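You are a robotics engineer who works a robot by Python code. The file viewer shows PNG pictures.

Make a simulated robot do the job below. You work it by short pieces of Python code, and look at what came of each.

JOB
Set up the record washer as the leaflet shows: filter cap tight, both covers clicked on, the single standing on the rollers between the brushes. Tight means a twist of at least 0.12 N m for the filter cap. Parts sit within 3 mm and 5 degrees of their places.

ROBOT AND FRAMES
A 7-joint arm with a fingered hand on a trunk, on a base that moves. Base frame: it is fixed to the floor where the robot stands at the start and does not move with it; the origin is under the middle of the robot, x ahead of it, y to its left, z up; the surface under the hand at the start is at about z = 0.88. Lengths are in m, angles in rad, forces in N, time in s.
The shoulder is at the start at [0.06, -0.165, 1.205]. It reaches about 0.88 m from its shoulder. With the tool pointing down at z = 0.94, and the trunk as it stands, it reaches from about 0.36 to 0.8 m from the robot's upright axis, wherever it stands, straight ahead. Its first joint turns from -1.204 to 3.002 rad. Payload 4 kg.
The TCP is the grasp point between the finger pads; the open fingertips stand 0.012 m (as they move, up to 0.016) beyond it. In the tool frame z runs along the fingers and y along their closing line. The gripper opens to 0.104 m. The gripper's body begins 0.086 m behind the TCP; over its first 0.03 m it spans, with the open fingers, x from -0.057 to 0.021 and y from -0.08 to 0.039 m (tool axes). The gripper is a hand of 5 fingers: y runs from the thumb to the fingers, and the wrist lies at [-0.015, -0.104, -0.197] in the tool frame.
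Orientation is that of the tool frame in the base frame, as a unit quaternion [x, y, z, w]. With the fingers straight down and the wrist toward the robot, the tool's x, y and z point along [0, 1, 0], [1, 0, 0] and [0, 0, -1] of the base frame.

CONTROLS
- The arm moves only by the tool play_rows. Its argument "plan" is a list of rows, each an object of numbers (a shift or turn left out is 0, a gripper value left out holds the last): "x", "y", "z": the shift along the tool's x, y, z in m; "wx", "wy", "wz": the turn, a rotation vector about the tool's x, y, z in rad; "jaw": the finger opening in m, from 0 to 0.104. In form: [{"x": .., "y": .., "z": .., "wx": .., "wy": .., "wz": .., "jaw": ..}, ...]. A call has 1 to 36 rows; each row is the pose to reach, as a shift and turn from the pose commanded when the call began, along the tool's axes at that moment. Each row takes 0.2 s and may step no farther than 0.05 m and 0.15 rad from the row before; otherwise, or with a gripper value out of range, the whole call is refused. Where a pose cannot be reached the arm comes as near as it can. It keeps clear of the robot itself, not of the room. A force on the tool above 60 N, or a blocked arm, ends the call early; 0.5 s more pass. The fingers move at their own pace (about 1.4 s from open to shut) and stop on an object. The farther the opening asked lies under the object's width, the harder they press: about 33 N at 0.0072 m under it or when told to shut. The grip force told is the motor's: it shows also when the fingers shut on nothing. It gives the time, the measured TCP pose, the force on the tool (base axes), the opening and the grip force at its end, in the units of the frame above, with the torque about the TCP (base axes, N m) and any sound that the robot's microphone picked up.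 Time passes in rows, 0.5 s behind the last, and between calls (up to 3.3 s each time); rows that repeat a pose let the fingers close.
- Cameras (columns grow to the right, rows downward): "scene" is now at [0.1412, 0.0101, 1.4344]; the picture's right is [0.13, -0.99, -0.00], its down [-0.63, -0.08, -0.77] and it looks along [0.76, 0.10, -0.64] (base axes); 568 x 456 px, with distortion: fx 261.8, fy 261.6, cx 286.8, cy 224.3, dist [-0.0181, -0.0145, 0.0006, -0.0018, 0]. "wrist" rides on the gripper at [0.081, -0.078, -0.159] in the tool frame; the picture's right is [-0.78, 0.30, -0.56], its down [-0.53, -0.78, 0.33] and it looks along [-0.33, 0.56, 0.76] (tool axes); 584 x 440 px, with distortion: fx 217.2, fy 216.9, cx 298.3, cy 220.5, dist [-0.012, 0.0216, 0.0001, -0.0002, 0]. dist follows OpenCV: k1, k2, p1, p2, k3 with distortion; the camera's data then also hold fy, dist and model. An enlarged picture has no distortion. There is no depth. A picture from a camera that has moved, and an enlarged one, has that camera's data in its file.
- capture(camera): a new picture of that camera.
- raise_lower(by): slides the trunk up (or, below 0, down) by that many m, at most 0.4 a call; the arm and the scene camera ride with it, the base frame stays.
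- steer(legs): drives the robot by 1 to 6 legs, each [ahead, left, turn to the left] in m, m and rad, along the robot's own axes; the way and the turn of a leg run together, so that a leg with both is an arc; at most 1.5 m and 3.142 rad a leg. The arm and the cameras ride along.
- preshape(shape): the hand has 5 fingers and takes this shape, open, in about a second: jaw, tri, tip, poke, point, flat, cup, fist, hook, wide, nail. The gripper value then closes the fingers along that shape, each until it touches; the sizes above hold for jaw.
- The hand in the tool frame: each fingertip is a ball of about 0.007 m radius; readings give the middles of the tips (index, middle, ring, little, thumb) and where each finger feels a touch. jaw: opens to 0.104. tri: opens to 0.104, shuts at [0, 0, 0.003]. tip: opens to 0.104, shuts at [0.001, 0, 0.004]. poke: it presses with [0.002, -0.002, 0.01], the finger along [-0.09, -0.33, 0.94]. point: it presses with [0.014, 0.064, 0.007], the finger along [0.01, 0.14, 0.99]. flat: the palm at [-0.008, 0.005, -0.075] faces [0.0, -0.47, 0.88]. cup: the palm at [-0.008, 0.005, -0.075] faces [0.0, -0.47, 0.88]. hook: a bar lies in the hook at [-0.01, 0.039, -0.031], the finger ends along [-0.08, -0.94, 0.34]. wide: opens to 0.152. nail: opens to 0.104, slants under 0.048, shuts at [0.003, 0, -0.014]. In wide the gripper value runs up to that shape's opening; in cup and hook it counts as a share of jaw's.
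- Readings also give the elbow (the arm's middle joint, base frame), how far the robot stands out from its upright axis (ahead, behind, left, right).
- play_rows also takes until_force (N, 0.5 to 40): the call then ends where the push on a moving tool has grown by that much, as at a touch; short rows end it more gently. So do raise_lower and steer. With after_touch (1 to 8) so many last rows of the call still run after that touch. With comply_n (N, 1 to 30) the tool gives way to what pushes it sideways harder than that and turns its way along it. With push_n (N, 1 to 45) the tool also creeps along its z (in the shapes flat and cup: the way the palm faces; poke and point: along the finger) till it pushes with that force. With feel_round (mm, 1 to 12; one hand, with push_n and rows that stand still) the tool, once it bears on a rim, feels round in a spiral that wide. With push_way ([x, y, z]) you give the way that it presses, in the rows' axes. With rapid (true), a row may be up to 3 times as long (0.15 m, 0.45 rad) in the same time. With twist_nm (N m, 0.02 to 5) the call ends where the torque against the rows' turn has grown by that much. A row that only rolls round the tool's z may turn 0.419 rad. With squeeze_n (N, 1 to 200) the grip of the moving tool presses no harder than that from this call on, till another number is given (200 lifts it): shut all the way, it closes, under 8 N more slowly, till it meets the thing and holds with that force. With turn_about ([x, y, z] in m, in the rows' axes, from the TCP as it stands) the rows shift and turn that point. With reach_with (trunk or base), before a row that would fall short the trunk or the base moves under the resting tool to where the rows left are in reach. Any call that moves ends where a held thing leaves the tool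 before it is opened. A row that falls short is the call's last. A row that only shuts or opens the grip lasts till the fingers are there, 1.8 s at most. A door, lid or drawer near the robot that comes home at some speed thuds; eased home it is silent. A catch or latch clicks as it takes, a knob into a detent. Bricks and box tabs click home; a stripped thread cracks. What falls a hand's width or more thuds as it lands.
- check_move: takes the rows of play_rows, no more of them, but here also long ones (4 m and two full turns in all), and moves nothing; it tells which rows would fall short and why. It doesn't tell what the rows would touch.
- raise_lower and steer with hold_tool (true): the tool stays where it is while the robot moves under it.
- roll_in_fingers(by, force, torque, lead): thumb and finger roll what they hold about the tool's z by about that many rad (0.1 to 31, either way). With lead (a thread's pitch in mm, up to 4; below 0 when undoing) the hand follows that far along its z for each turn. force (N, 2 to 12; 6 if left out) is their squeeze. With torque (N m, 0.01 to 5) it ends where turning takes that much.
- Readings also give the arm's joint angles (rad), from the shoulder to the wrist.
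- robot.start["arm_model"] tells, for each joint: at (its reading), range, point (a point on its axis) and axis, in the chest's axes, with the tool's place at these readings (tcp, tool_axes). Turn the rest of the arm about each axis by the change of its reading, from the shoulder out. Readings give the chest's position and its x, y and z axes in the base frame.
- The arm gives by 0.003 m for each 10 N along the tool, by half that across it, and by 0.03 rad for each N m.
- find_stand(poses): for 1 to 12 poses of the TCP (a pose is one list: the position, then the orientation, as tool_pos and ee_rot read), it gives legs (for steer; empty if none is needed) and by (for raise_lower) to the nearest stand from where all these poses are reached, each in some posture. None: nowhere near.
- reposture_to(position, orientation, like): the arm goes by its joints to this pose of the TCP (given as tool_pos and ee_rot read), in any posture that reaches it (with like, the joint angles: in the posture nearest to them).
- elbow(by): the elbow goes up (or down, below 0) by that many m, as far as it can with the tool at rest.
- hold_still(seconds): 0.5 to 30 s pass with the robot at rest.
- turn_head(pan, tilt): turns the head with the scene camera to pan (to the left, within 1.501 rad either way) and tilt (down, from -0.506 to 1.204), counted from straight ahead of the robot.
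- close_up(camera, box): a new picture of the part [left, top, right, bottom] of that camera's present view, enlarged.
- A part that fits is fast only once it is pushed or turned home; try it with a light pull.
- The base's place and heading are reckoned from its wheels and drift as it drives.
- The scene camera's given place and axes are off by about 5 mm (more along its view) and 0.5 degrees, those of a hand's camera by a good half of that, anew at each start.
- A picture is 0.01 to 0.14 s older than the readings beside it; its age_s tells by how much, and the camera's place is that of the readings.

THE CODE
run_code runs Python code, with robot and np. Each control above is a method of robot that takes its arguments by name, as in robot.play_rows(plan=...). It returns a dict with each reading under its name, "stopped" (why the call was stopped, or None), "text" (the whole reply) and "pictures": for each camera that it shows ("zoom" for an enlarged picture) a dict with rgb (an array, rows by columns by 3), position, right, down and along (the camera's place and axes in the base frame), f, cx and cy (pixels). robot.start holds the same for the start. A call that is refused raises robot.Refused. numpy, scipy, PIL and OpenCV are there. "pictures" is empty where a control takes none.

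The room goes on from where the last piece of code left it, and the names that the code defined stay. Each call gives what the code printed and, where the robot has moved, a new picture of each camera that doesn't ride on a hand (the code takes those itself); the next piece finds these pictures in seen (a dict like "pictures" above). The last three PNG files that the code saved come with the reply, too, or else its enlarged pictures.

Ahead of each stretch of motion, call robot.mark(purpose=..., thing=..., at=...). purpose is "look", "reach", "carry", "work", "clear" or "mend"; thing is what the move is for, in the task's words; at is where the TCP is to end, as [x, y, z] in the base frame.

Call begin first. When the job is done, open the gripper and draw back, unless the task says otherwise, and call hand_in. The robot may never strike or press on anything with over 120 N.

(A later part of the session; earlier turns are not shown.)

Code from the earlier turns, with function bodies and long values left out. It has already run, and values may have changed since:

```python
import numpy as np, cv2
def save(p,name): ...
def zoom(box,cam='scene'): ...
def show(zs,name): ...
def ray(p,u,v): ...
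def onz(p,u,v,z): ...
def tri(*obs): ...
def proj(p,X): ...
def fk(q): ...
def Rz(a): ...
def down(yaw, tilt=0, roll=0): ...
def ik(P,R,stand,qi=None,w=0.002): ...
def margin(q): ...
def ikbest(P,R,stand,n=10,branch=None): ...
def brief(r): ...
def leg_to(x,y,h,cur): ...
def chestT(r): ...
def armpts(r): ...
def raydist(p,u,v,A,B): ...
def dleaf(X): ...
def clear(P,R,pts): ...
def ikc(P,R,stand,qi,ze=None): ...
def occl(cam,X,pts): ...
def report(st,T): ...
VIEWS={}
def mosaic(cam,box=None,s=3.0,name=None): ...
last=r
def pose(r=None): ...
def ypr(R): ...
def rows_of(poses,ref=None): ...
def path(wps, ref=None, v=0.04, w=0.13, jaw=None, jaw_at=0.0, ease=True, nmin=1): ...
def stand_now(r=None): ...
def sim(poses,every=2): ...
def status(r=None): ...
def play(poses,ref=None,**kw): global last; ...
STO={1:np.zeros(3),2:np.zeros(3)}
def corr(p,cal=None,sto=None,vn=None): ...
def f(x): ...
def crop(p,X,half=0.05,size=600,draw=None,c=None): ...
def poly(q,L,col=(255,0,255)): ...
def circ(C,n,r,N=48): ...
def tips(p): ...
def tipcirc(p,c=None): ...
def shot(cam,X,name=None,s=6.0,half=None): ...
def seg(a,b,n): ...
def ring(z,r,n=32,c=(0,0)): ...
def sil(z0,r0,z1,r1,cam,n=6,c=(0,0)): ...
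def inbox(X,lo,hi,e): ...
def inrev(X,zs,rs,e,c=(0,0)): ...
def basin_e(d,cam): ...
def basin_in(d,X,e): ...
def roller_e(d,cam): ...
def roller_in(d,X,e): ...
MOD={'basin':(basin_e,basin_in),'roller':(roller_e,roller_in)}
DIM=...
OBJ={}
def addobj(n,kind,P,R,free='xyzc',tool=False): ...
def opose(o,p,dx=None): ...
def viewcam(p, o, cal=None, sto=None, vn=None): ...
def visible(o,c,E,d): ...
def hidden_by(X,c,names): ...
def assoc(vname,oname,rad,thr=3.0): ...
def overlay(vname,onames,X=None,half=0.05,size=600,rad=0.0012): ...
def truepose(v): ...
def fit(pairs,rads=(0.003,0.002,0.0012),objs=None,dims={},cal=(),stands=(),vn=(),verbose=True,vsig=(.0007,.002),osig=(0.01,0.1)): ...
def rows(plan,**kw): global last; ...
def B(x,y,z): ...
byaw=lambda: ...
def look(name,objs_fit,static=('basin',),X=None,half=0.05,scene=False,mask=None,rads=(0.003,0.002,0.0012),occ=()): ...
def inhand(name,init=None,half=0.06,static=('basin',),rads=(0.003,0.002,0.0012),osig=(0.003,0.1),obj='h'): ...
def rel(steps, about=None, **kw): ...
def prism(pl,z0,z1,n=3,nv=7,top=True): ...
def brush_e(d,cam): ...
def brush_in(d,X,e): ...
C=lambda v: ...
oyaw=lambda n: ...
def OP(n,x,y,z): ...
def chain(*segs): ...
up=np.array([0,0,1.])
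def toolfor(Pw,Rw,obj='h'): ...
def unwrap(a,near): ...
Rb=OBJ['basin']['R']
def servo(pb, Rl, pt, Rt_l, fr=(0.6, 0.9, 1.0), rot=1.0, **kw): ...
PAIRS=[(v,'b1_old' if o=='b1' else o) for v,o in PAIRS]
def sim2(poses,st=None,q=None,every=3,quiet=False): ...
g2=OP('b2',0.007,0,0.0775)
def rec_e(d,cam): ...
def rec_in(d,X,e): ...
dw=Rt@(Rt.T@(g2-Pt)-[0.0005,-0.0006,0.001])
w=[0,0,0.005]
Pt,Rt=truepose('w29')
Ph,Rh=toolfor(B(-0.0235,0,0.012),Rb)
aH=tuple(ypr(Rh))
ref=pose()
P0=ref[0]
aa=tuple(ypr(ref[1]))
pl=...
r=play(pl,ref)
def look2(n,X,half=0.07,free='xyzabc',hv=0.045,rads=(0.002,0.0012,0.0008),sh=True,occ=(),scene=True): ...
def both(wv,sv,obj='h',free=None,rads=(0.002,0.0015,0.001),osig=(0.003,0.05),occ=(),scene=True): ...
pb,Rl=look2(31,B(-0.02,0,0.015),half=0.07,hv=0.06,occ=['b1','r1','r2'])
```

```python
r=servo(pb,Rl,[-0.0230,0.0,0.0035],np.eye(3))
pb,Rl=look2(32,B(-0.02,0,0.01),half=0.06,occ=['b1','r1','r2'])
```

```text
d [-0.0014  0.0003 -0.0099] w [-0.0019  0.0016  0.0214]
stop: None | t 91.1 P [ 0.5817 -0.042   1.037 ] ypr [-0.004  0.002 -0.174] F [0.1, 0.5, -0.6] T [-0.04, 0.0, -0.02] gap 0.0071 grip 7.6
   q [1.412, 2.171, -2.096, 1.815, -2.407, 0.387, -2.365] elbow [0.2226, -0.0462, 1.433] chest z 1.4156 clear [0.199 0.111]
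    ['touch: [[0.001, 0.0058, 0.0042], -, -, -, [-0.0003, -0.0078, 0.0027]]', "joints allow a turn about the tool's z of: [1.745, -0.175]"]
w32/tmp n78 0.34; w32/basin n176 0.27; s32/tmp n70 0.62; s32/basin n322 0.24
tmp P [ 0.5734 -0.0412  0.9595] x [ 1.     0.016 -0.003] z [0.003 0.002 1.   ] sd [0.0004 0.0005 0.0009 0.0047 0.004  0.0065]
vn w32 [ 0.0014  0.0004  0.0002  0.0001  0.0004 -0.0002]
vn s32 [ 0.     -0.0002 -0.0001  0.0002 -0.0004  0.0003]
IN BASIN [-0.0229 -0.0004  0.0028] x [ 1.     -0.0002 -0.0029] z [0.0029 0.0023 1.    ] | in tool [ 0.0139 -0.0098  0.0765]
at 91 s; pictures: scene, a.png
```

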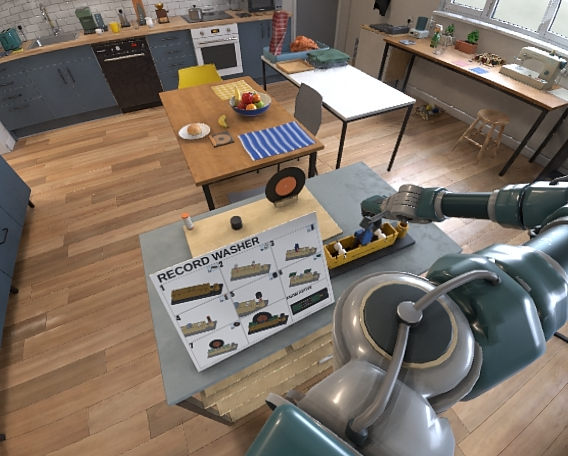

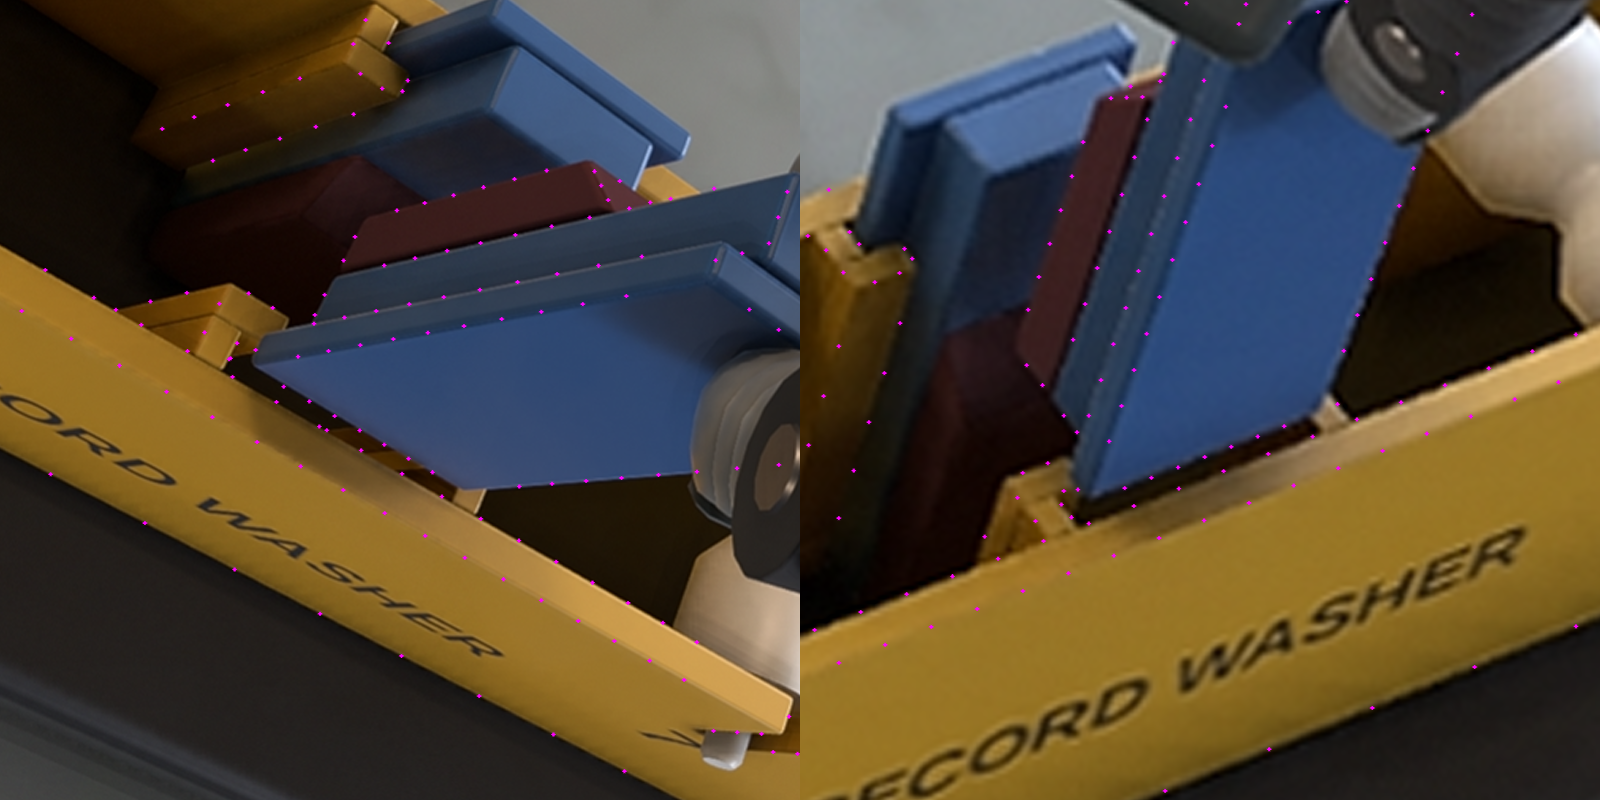

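```python
r=rel([([-0.0003,0.0002,z],) for z in (-0.003,-0.006,-0.010,-0.02,-0.035,-0.048,-0.055)],until_force=3)
print(r['fingertips'])
m=shot('wrist',[B(-0.02,0,0),last['tool_pos']],'w33',half=0.05);m2=shot('scene',[B(-0.02,0,0)],'s33',half=0.08)
show([crop(m,B(-0.01,0,0.015),0.045,800),crop(m2,B(-0.01,0,0.015),0.045,800)],'a.png')
```

```text
stop: None | t 93.9 P [ 0.5799 -0.0391  0.9814] ypr [-0.001  0.002 -0.174] F [-0.7, 0.1, -0.4] T [0.0, 0.02, -0.01] gap 0.0071 grip 8.4
   q [1.637, 2.136, -2.342, 1.714, -2.581, 0.363, -2.272] elbow [0.2326, -0.0455, 1.388] chest z 1.4156 clear [0.178 0.086]
    ['touch: [[0.0011, 0.0071, 0.0039], -, -, -, [-0.0009, -0.008, 0.0036]]', "joints allow a turn about the tool's z of: [0.524, -1.222]"]
[[0.0013, 0.0094, 0.0045], [-0.0081, -0.0028, -0.0587], [-0.0248, -0.0054, -0.0645], [-0.0364, -0.0058, -0.0708], [-0.0004, -0.014, 0.003]]
at 94 s; pictures: scene, a.png
```

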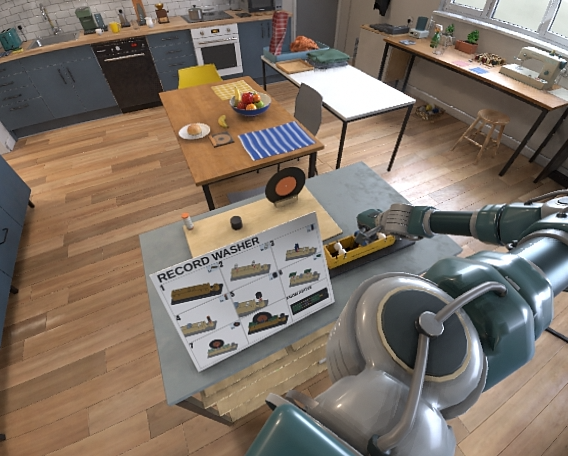

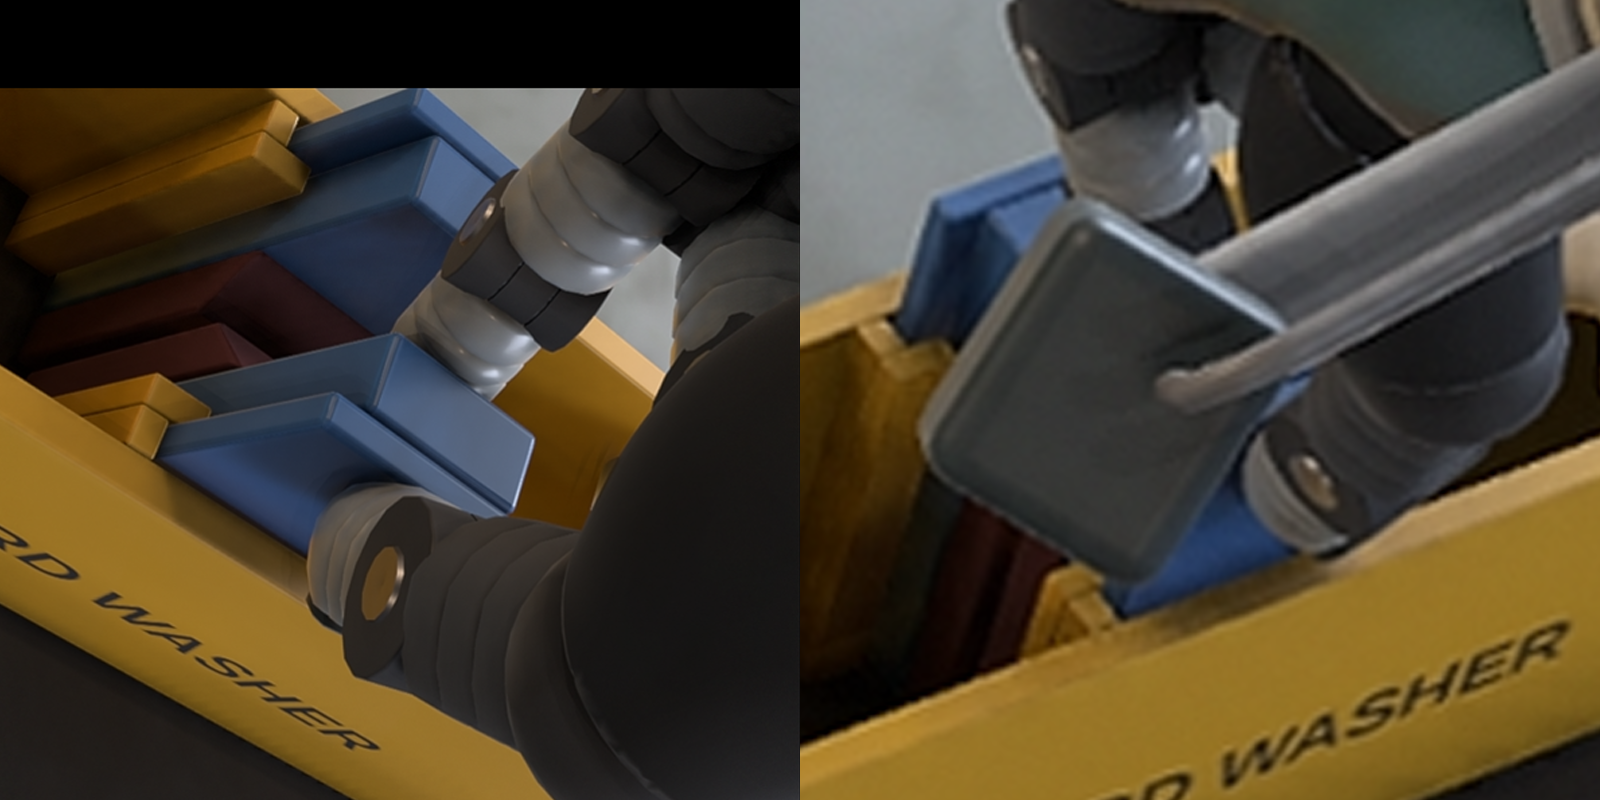

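```python
r=rel([([0,0,-0.002],),([0,0,-0.004],)],until_force=2)
robot.mark(purpose='clear',thing='second brush',at=(pose()[0]+0.04*up).round(4).tolist())
r=rel([([0,0,0],None,0.018),([0,0,0],None,0.018),([0,0,0.002],None,0.018),([0,0,0.015],None,0.018),([0,0,0.04],None,0.022)])
OBJ['b2_old']=dict(OBJ['b2']);PAIRS=[(v,'b2_old' if o=='b2' else o) for v,o in PAIRS]
addobj('b2','brush',B(-0.0235,0,-0.0595),Rb,free='xyzc')
m=look('w34',[],X=[B(0,0,0)],half=0.07,occ=['b1','b2','r1','r2']);m['occ']=['b1','b2','basin']
fit([('w34','b1'),('w34','b2')],rads=(0.002,0.001),osig=(0.001,0.02))
for n in('b1','b2'): print(n,Rb.T@(OBJ[n]['P']-OBJ['basin']['P']))
m2=shot('scene',[B(0,0,0)],'s34',half=0.1)
show([overlay('w34',['basin','b1','b2'],B(0,0,0.01),0.05,800),crop(m2,B(0,0,0),0.12,800)],'a.png')
```

```text
stop: None | t 94.6 P [ 0.5811 -0.0412  0.9772] ypr [-0.004  0.002 -0.174] F [0.2, 0.9, -0.4] T [0.01, -0.03, 0.0] gap 0.0081 grip 7.6
   q [1.651, 2.135, -2.358, 1.705, -2.59, 0.36, -2.267] elbow [0.2322, -0.0456, 1.3881] chest z 1.4156 clear [0.178 0.084]
    ['touch: [[0.0011, 0.0059, 0.0041], -, -, -, [0.0011, -0.0085, 0.0027]]', "joints allow a turn about the tool's z of: [0.524, -1.047]"]
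stop: None | t 96.9 P [ 0.5809 -0.0407  1.0197] ypr [-0.004  0.003 -0.176] F [0.5, 0.8, 0.3] T [0.02, 0.02, -0.02] gap 0.0211 grip 0.1
   q [1.48, 2.159, -2.168, 1.789, -2.461, 0.384, -2.337] elbow [0.2246, -0.049, 1.4172] chest z 1.4123 clear [0.191 0.103]
    ["joints allow a turn about the tool's z of: [1.396, -0.175]"]
w34/basin n91 0.25
vn w34 [ 0.0004 -0.0004  0.0003 -0.0004 -0.0001  0.0006]
w34/b1 n60 0.37; w34/b2 n43 0.18
b1 P [ 0.6189 -0.0397  0.898 ] x [-1.    -0.029  0.   ] z [0. 0. 1.] sd [0.0004 0.0004 0.0006 0.0098]
b2 P [ 0.5726 -0.0409  0.8978] x [1.    0.023 0.   ] z [0. 0. 1.] sd [0.0003 0.0004 0.0007 0.0096]
b1 [ 0.0225  0.0003 -0.0587]
b2 [-0.0238 -0.0002 -0.0589]
at 97 s; pictures: scene, a.png
```

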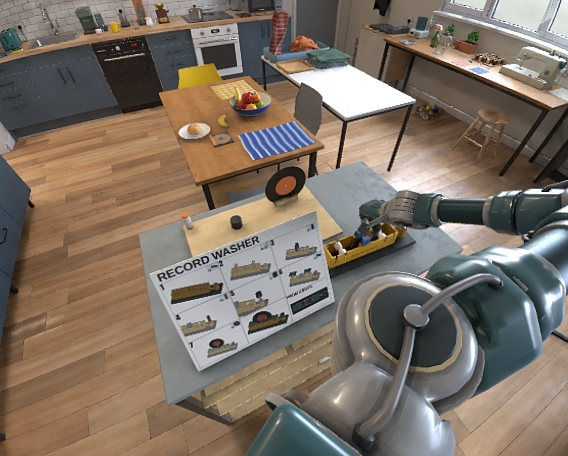

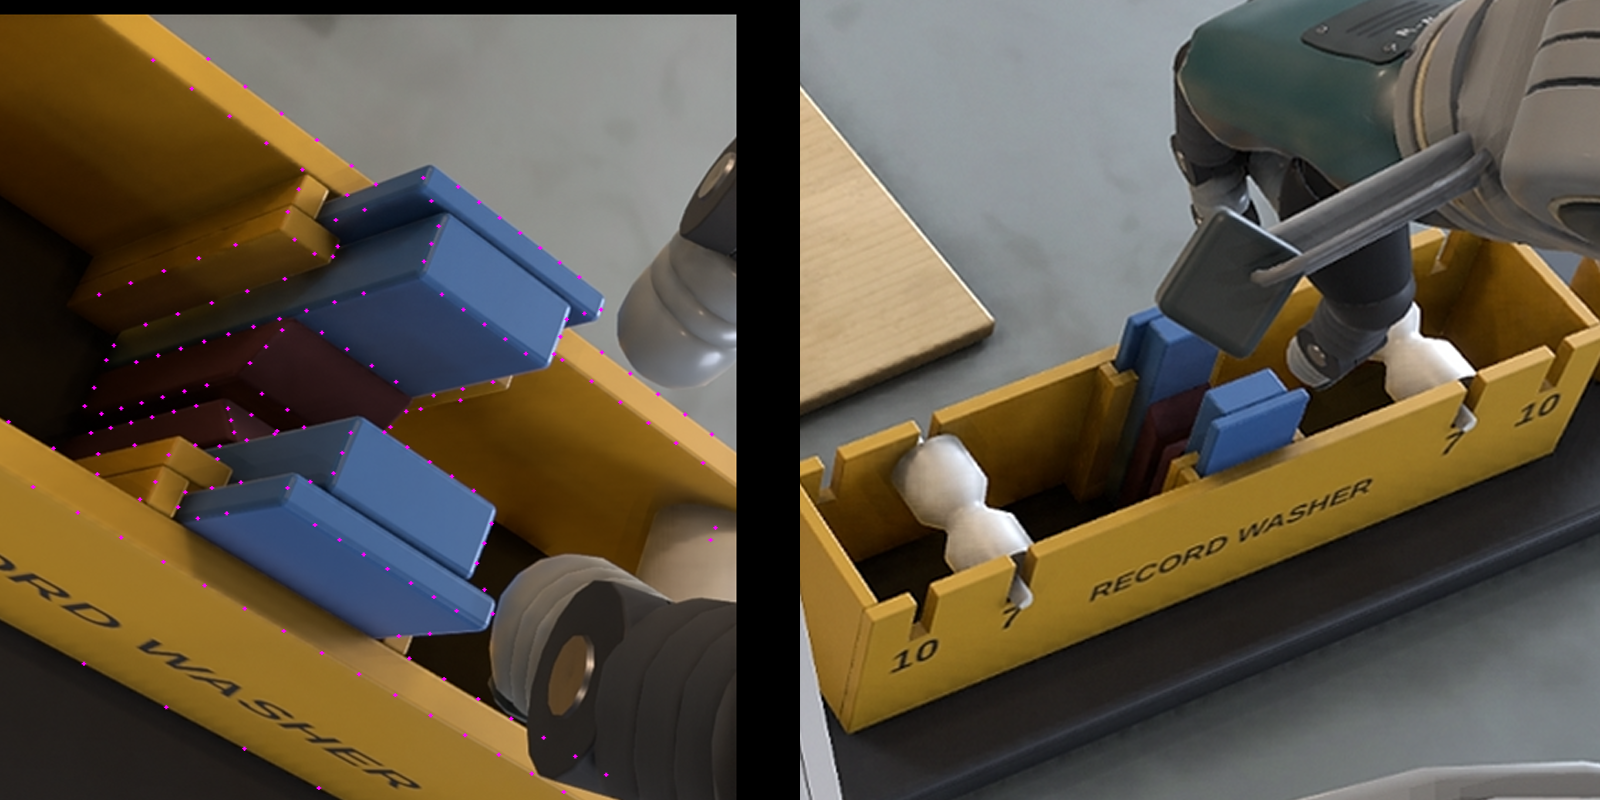

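```python
def cyl_e(d,cam): return np.vstack([ring(d['H'],d['r'],28),ring(0,d['r'],20),sil(0,d['r'],d['H'],d['r'],cam,8)])
def cyl_in(d,X,e): return inrev(X,[0,d['H']],[d['r'],d['r']],e)
def fil_e(d,cam): return np.vstack([ring(d['H'],d['r'],28),ring(d['H']-d['hc'],d['r'],20),ring(0,d['r'],20),sil(d['hc'],d['rp'],d['H']-d['hc'],d['rp'],cam,8)])
def fil_in(d,X,e): return inrev(X,[0,d['hc'],d['hc']+1e-5,d['H']-d['hc']-1e-5,d['H']-d['hc'],d['H']],[d['r'],d['r'],d['rp'],d['rp'],d['r'],d['r']],e)
MOD['cap']=(cyl_e,cyl_in);MOD['fil']=(fil_e,fil_in);DIM['cap']=dict(r=.021,H=.034);DIM['fil']=dict(r=.012,H=.068,hc=.005,rp=.0115)
addobj('fil','fil',[0.9365,0.482,0.889],np.eye(3),free='xyz');addobj('cap','cap',[0.875,0.317,0.889],np.eye(3),free='xyz')
# cover: origin top face, middle of outer (knob) end; local y points to the slotted end
def cov_e(d,cam):
    w,l,t,sl,sw,ky,kr,kh=[d[k] for k in 'w l t sl sw ky kr kh'.split()]
    pl=[(-w,0),(w,0),(w,l),(sw,l),(sw,l-sl),(-sw,l-sl),(-sw,l),(-w,l)];E=[]
    for (p,q),n in zip(zip(pl,pl[1:]+pl[:1]),(9,12,4,6,1,6,4,12)):
        E+=[seg([*p,0],[*q,0],n),seg([*p,-t],[*q,-t],n),seg([*p,0],[*p,-t],1)]
    c=(0,ky);E+=[ring(kh,kr-0.0005,16,c),ring(0,kr,12,c),sil(0,kr,kh,kr,cam,4,c)]
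    return np.vstack(E)
def cov_in(d,X,e):
    m=inbox(X,[-d['w'],0,-d['t']],[d['w'],d['l'],0],e)&~((np.abs(X[...,0])<d['sw']+e)&(X[...,1]>d['l']-d['sl']-e))
    return m|inrev(X,[-0.001,d['kh']],[d['kr'],d['kr']],e,(0,d['ky']))
MOD['cov']=(cov_e,cov_in);DIM['cov']=dict(w=.029,l=.08,t=.003,sl=.041,sw=.003,ky=.019,kr=.009,kh=.016)
addobj('c1','cov',[0.739,0.245,0.899],Rz(0.063));addobj('c2','cov',[0.7465,0.125,0.899],Rz(0.063))
FP=[('s1','fil'),('s2','fil'),('w1','fil'),('w3','fil'),('s1','cap'),('s2','cap'),('w1','cap'),('w3','cap'),('w1','c1'),('w3c','c1'),('w4','c1'),('w3','c2'),('w4','c2'),('w1','c2')]
fit(FP,dims={'fil':'all','cap':'all','cov':'all'},rads=(0.004,0.003,0.002,0.0012))
show([overlay(v,[o],OBJ[o]['P']+[0,0,0.025],0.05,450) for v,o in [FP[0],FP[3],FP[4],FP[7]]],'a.png')
show([overlay(v,[o],OP(o,0,0.04,0),0.06,600) for v,o in [FP[8],FP[9],FP[12]]],'b.png')
```

```text
s1/fil n66 0.48; s2/fil n66 0.37; w1/fil n65 0.29; w3/fil n66 0.43; s1/cap n54 0.23; s2/cap n55 0.15; w1/cap n55 0.55; w3/cap n53 0.64; w1/c1 n145 0.49; w3c/c1 n146 0.26; w4/c1 n68 0.85; w3/c2 n143 0.53; w4/c2 n141 0.59; w1/c2 n93 0.54
c1 P [0.7375 0.2449 0.8981] x [0.998 0.066 0.   ] z [0. 0. 1.] sd [0.0001 0.0001 0.0002 0.0022]
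c2 P [0.7456 0.1252 0.8982] x [0.998 0.068 0.   ] z [0. 0. 1.] sd [0.0001 0.0002 0.0002 0.0023]
cap P [0.8733 0.3171 0.8894] x [1. 0. 0.] z [0. 0. 1.] sd [0.0001 0.0001 0.0005]
fil P [0.934  0.4822 0.8953] x [1. 0. 0.] z [0. 0. 1.] sd [0.0002 0.0001 0.0004]
fil {'r': 12.3, 'H': 63.2, 'hc': 4.7, 'rp': 12.2}
cap {'r': 20.6, 'H': 35.0}
cov {'w': 29.0, 'l': 79.3, 't': 0.1, 'sl': 41.4, 'sw': 3.1, 'ky': 18.6, 'kr': 8.9, 'kh': 15.4}
at 97 s; pictures: a.png, b.png
```

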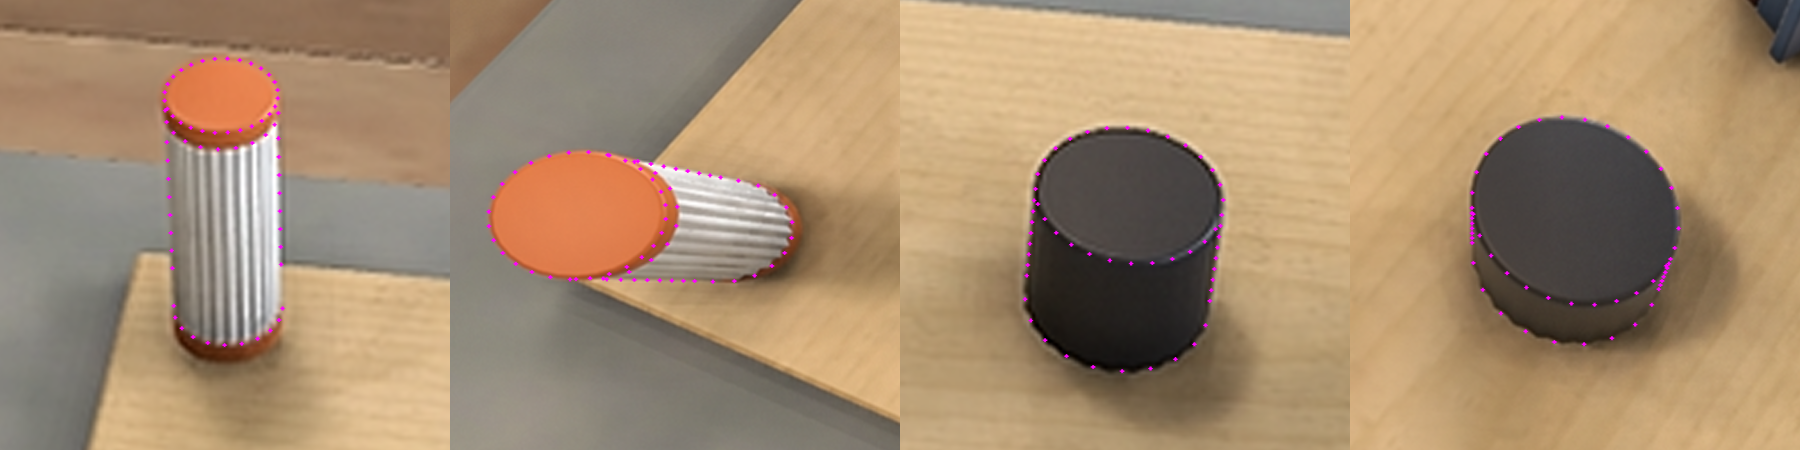

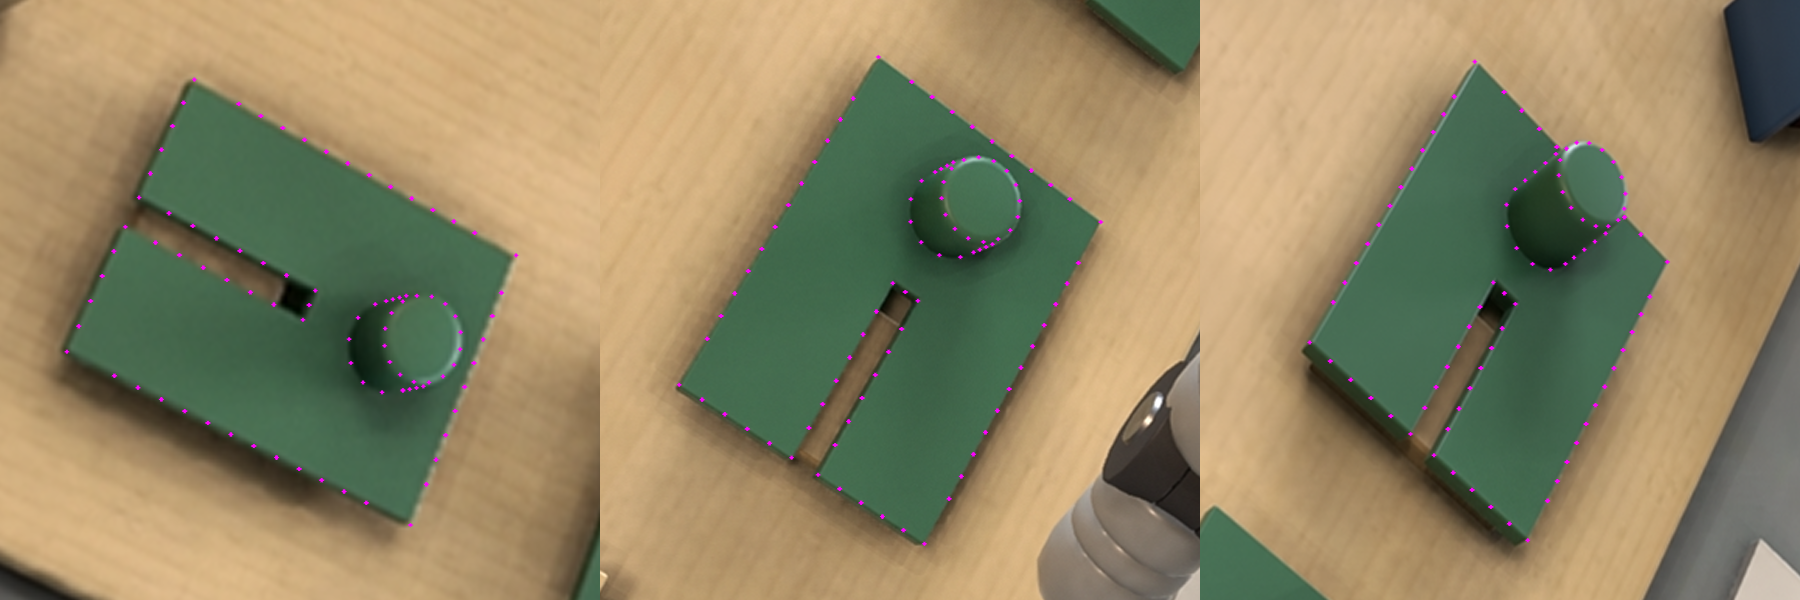

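```python
def fil_e(d,cam): return np.vstack([ring(d['H'],d['r']-0.0003,28),ring(d['H']-d['hc'],d['r'],20),ring(d['hc'],d['r'],20),ring(0,d['r']-0.0003,20),sil(d['hc'],d['rp'],d['H']-d['hc'],d['rp'],cam,8)])
MOD['fil']=(fil_e,fil_in);DIM['fil'].update(H=.0695,hc=.0055);OBJ['fil']['P'][2]=0.889;DIM['cov']['t']=0.003
fit(FP[:4],dims={'fil':'all'},rads=(0.0015,0.001))
base=np.array(last['robot x, y, heading']);dth=0.55
def swing(P,th): b=np.r_[base[:2],0];return b+Rz(th)@(np.array(P)-b)
pre=swing(np.r_[OBJ['fil']['P'][:2]-[0.02,0.01],1.11],-dth);aFi=(-0.2,0,0);print(pre)
ref=truepose('w34')
pl=path([(ref[0]+[0.06,0,0.05],(-0.2,0,-0.12)),(pre,(aFi[0]-dth,0,0))],ref=ref)
q=sim2(pl)
st=stand_now();st2=(st[0],st[1],st[2]+dth,st[3])
gF=OP('fil',0,0,0.066)
sim2(path([(gF+0.05*up,aFi),(gF,aFi)],ref=(swing(pre,dth),down(*aFi))),st=st2,q=q,every=2)
```

```text
s1/fil n76 0.36; s2/fil n75 0.28; w1/fil n74 0.48; w3/fil n72 0.47
fil P [0.9342 0.4823 0.8892] x [1. 0. 0.] z [0. 0. 1.] sd [0.0002 0.0001 0.0004]
fil {'r': 12.3, 'H': 69.5, 'hc': 5.4, 'rp': 12.2}
[0.8285 0.028  1.11  ]
0 [ 0.594 -0.041  1.034] e0.0000 [ 1.45  2.13 -2.11  1.78 -2.38  0.42 -2.34] [ 0.24 -0.05  1.42] m0.44 [0.185 0.095]
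3 [ 0.692 -0.034  1.088] e0.0000 [ 1.48  1.93 -1.91  1.61 -2.17  0.72 -2.21] [ 0.3  -0.04  1.42] m0.64 [0.161 0.089]
6 [0.795 0.01  1.109] e0.0000 [ 1.53  1.6  -1.87  1.33 -2.13  0.94 -1.91] [0.41 0.   1.41] m0.70 [0.162 0.15 ]
8 [0.829 0.028 1.11 ] e0.0000 [ 1.52  1.47 -1.87  1.19 -2.1   0.98 -1.83] [0.44 0.03 1.4 ] m0.70 [0.168 0.168]
   worst e,margin,clear [0.    0.436 0.156 0.076] end q [ 1.52  1.47 -1.87  1.19 -2.1   0.98 -1.83] elbow [0.44 0.03 1.4 ]
0 [0.919 0.475 1.093] e0.0000 [ 1.49  1.43 -1.89  1.13 -2.08  0.93 -1.83] [0.59 0.28 1.4 ] m0.68 [0.179 0.225]
2 [0.933 0.482 1.025] e0.0000 [ 1.31  1.27 -1.93  0.9  -1.96  0.74 -1.8 ] [0.59 0.33 1.38] m0.64 [0.146 0.21 ]
4 [0.934 0.482 0.967] e0.0000 [ 1.13  1.14 -1.93  0.71 -1.85  0.61 -1.81] [0.59 0.36 1.34] m0.63 [0.107 0.2  ]
5 [0.934 0.482 0.955] e0.0000 [ 1.1   1.11 -1.92  0.66 -1.82  0.58 -1.83] [0.59 0.37 1.33] m0.62 [0.097 0.199]
   worst e,margin,clear [0.    0.623 0.097 0.199] end q [ 1.1   1.11 -1.92  0.66 -1.82  0.58 -1.83] elbow [0.59 0.37 1.33]
at 97 s; pictures: none, as the robot has not moved
```

```python
robot.mark(purpose='reach',thing='filter',at=gF.round(4).tolist())
r=play(pl,ref)
r=robot.steer(legs=[[0,0,dth]]);last=r;status(r);brief(r)
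stand_id=3;STO[3]=np.zeros(3)
r=robot.preshape(shape='tri');last=r;status(r);print(r['fingertips'])
m=mosaic('wrist',None,3,'w35');save(m,'a.png')
```

```text
stop: None | t 99.2 P [0.8278 0.0288 1.1081] ypr [-0.754  0.002 -0.001] F [0.6, -0.2, 0.1] T [-0.01, 0.0, 0.05] gap 0.0213 grip 0.1
   q [1.426, 1.492, -1.74, 1.23, -2.138, 1.009, -1.824] elbow [0.4359, 0.0311, 1.4072] chest z 1.4127 clear [0.166 0.166]
    ["joints allow a turn about the tool's z of: [1.047, -0.698]"]
stop: None | t 101.6 P [0.9134 0.4747 1.1084] ypr [-0.2    0.003  0.   ] F [0.5, -0.6, -0.3] T [-0.03, -0.02, -0.02] gap 0.0213 grip 0.1
   q [1.426, 1.491, -1.74, 1.227, -2.138, 1.007, -1.826] elbow [0.5799, 0.2704, 1.4027] chest z 1.4121 clear [0.183 0.228]
stop: None | t 101.6 pos [0.9134, 0.4747, 1.1084] rot [0.774, 0.633, 0.001, 0.001] F [0.5, -0.6, -0.3] T [-0.03, -0.02, -0.02] gap 0.0213 grip 0.1
   q [1.426, 1.491, -1.74, 1.227, -2.138, 1.007, -1.826] elbow [0.5799, 0.2704, 1.4027] base [0.0833, 0.4026, 1.102] chest [0.0903, 0.4017, 1.4121]
stop: None | t 102.5 P [0.9133 0.4746 1.1085] ypr [-0.2    0.003  0.   ] F [0.5, 0.2, -0.3] T [0.0, 0.01, -0.02] gap 0.0975 grip 0.0
   q [1.426, 1.491, -1.74, 1.229, -2.138, 1.007, -1.826] elbow [0.5799, 0.2704, 1.4027] chest z 1.4121 clear [0.183 0.228]
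[[0.0081, 0.0585, 0.0034], [-0.0089, 0.056, 0.0052], [-0.0256, -0.0071, -0.0548], [-0.0363, -0.0082, -0.0622], [0.0006, -0.0596, 0.0018]]
at 107 s; pictures: scene, a.png
```

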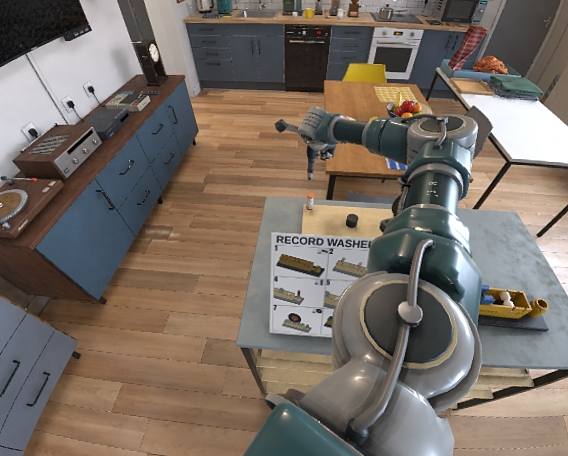

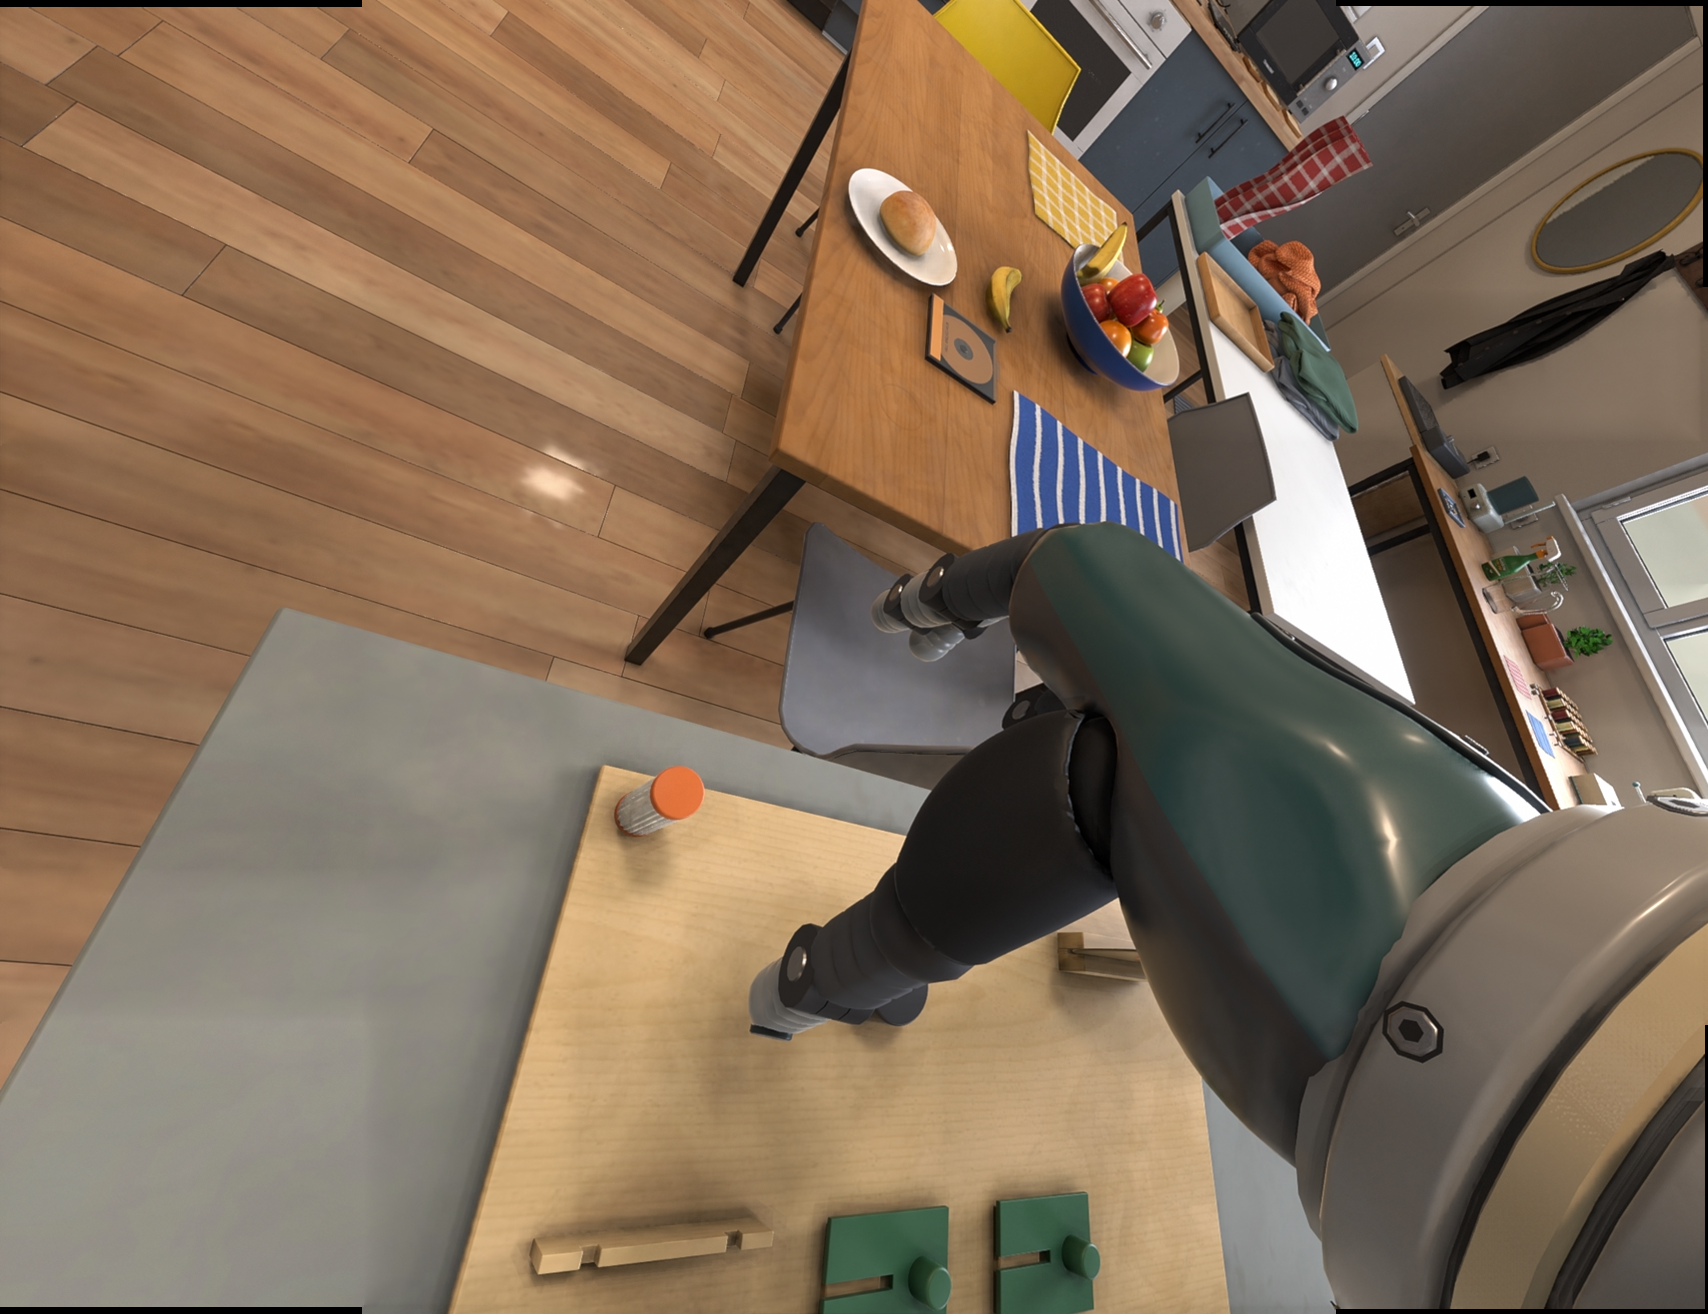

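```python
m=shot('scene',[B(0,0.1,0),B(0,-0.2,0)],'s35',half=0.04);m['occ']=['b1','b2','r1','r2']
m=shot('scene',[OBJ['fil']['P'],OBJ['cap']['P']],'s35f',half=0.06)
fit([('w35','fil'),('w35','c1'),('w35','c2'),('s35','basin'),('s35f','fil'),('s35f','cap')],objs=[],stands=[3],vn=['w35','s35'],rads=(0.008,0.004,0.002,0.0012))
ref=truepose('w35')
gF=OP('fil',0,0,0.0655)
pl=path([(gF+0.07*up,aFi),(gF+0.035*up,aFi)],ref=ref,jaw=0.044)
r=play(pl,ref);print(r['fingertips'])
m=look('w36',[],static=('fil',),X=[OP('fil',0,0,0.02),last['tool_pos']],half=0.035,rads=(0.004,0.002,0.0012))
Pt,Rt=truepose('w36');print(Pt,ypr(Rt),'grip pt in tool',Rt.T@(gF-Pt))
show([overlay('w36',['fil'],OP('fil',0,0,0.06),half=0.06,size=700)],'a.png')
```

```text
w35/fil n73 0.62; w35/c1 n84 0.28; w35/c2 n98 0.45; s35/basin n218 0.29; s35f/fil n76 0.33; s35f/cap n55 0.41
stand 3 [-0.0008 -0.0008 -0.0003]
vn w35 [-0.0002 -0.      0.0001  0.0002  0.0002 -0.0003]
vn s35 [ 0.0001  0.     -0.      0.0002  0.0001  0.0004]
stop: None | t 113.8 P [0.9344 0.4832 0.9899] ypr [-0.2    0.003  0.   ] F [0.2, -0.2, 0.0] T [0.01, -0.01, 0.02] gap 0.0437 grip 0.1
   q [1.154, 1.244, -1.81, 0.864, -2.012, 0.698, -1.768] elbow [0.5923, 0.3427, 1.3571] chest z 1.4121 clear [0.124 0.202]
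    ["joints allow a turn about the tool's z of: [0.698, -0.349]"]
[[0.0078, 0.0289, 0.0042], [-0.009, 0.029, 0.0047], [-0.0256, -0.0071, -0.0548], [-0.036, -0.0087, -0.0617], [0.0002, -0.0305, 0.0029]]
w36/fil n72 0.60
vn w36 [ 0.0018  0.0017  0.0002  0.0007 -0.0005  0.    ]
[0.9354 0.4837 0.9901] [-0.2001  0.0032  0.0011] grip pt in tool [-0.0017 -0.0011  0.0354]
at 114 s; pictures: scene, a.png
```

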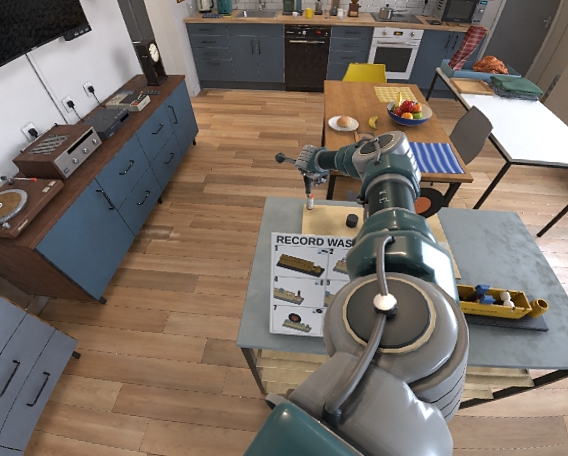

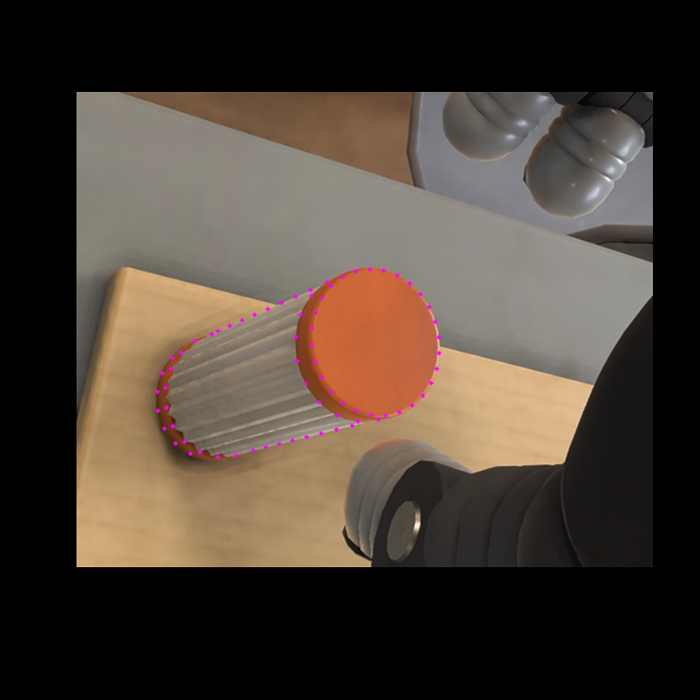

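```python
dw=Rt@(Rt.T@(gF-Pt)-[-0.0005,0.0005,0.0005])
r=rel([(dw*0.45,None,0.038),(dw*0.8,None,0.038),(dw*0.95,None,0.038),(dw,None,0.038)])
m=look('w37',[],static=('fil',),X=[OP('fil',0,0,0.01),last['tool_pos']],half=0.03,rads=(0.003,0.002,0.0012))
Pt,Rt=truepose('w37');print(Pt,ypr(Rt),'grip pt in tool',Rt.T@(gF-Pt),r['fingertips'])
show([overlay('w37',['fil'],OP('fil',0,0,0.05),half=0.05,size=700)],'a.png')
```

```text
stop: None | t 115.0 P [0.9345 0.4818 0.955 ] ypr [-0.2    0.003  0.003] F [-0.2, 0.4, 0.0] T [0.0, -0.01, 0.02] gap 0.0387 grip 0.0
   q [1.065, 1.169, -1.813, 0.752, -1.962, 0.62, -1.765] elbow [0.5904, 0.3619, 1.336] chest z 1.4121 clear [0.1   0.199]
    ["joints allow a turn about the tool's z of: [0.524, -0.349]"]
w37/fil n73 0.58
vn w37 [-0.0002  0.0009  0.0004  0.0001 -0.0002  0.    ]
[0.9336 0.4816 0.9554] [-0.2001  0.0028  0.0033] grip pt in tool [0.0008 0.0004 0.0007] [[0.0077, 0.026, 0.0045], [-0.0089, 0.0262, 0.0038], [-0.0256, -0.0071, -0.0548], [-0.036, -0.0087, -0.0617], [-0.0005, -0.0265, 0.0036]]
at 115 s; pictures: scene, a.png
```

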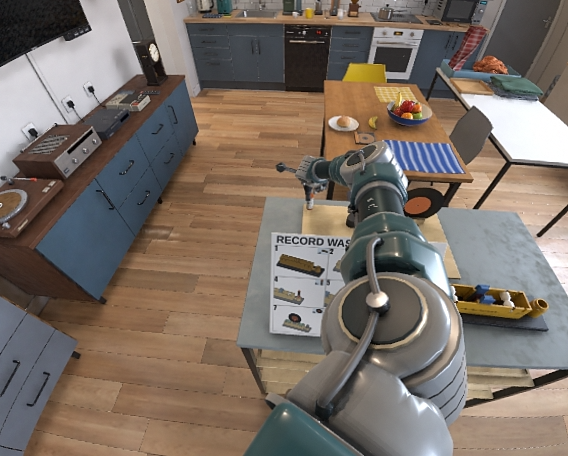

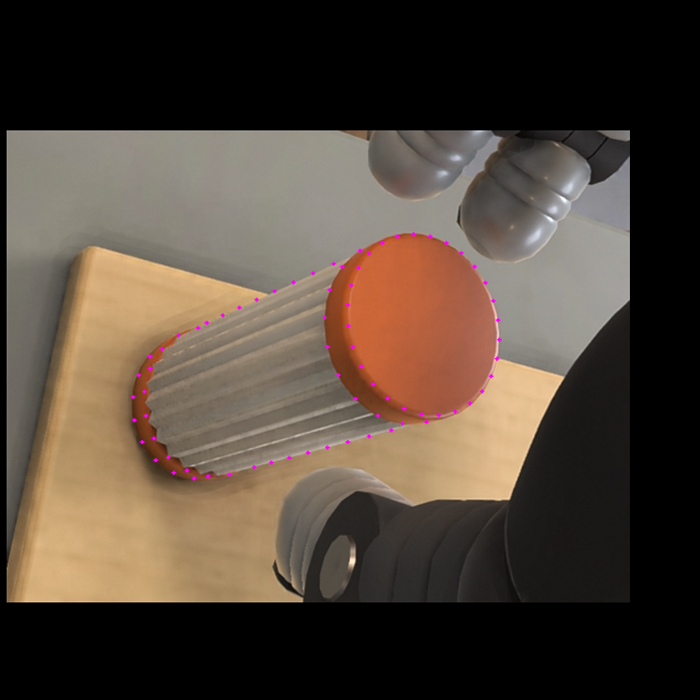

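```python
d=dict(x=0.0006,z=0.0008)
r=rows([dict(d,jaw=0.034),dict(d,jaw=0.0)],squeeze_n=8);print(r['fingertips'])
addobj('h','fil',Rt.T@(OBJ['fil']['P']-Pt)-[0.001,0,0.001],Rt.T@OBJ['fil']['R'],free='xyzab',tool=True);print(OBJ['h']['P'])
m=shot('wrist',[OP('fil',0,0,0.01),last['tool_pos']],'w38',half=0.03)
fit([('w38','h'),],rads=(0.002,0.0012,0.0008),osig=(0.002,0.05))
ov=overlay('w38',['h'],pose()[0]-[0,0,0.015],half=0.05,size=700)
print(last['text'])
show([ov],'a.png')
```

```text
stop: None | t 116.5 P [0.9346 0.4819 0.9546] ypr [-0.2    0.003  0.   ] F [-0.4, 0.5, 0.2] T [-0.01, 0.0, -0.03] gap 0.0179 grip 4.5
   q [1.063, 1.168, -1.813, 0.749, -1.96, 0.62, -1.766] elbow [0.5904, 0.3619, 1.336] chest z 1.4122 clear [0.1   0.199]
    ['touch: [[0.0074, 0.0105, 0.0034], [-0.0063, 0.0102, 0.0042], -, -, [-0.0006, -0.0125, 0.0034]]', "joints allow a turn about the tool's z of: [0.524, -0.349]"]
[[0.0089, 0.0158, 0.0038], [-0.0091, 0.0156, 0.0043], [-0.0256, -0.0071, -0.0548], [-0.036, -0.0087, -0.0617], [-0.0007, -0.0212, 0.0035]]
[-0.0004  0.0003  0.0652]
w38/h n71 0.58
h P [-0.0005 -0.0003  0.0673] x [ 0.199  0.98  -0.008] z [ 0.003 -0.009 -1.   ] sd [0.0003 0.0003 0.0009 0.0043 0.0044]
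t: 116.5
tool_pos: [0.9346, 0.4819, 0.9546]
ee_rot: [0.774, 0.633, 0.001, 0.001]
wrist_force: [-0.4, 0.5, 0.2]
wrist_torque: [-0.01, 0.0, -0.03]
finger_gap: 0.0179
finger_force: 4.5
shape: tri
fingertips: [[0.0089, 0.0158, 0.0038], [-0.0091, 0.0156, 0.0043], [-0.0256, -0.0071, -0.0548], [-0.036, -0.0087, -0.0617], [-0.0007, -0.0212, 0.0035]]
touch: [[0.0074, 0.0105, 0.0034], [-0.0063, 0.0102, 0.0042], -, -, [-0.0006, -0.0125, 0.0034]]
joint angles: [1.063, 1.168, -1.813, 0.749, -1.96, 0.62, -1.766]
elbow: [0.5904, 0.3619, 1.336]
joints allow a turn about the tool's z of: [0.524, -0.349]
trunk travel left (down, up): [-0.907, 0.003]
robot x, y, heading: [0.0833, 0.4026, 1.104]
stands out: [0.488, 0.24, 0.24, 0.78]
chest position: [0.0903, 0.402, 1.4122]
chest axes: [[0.4501, 0.893, -0.0018], [-0.893, 0.4501, 0.0047], [0.005, -0.0005, 1.0]]
head pan, tilt: [-0.948, 0.85]
at 116 s; pictures: scene, a.png
```

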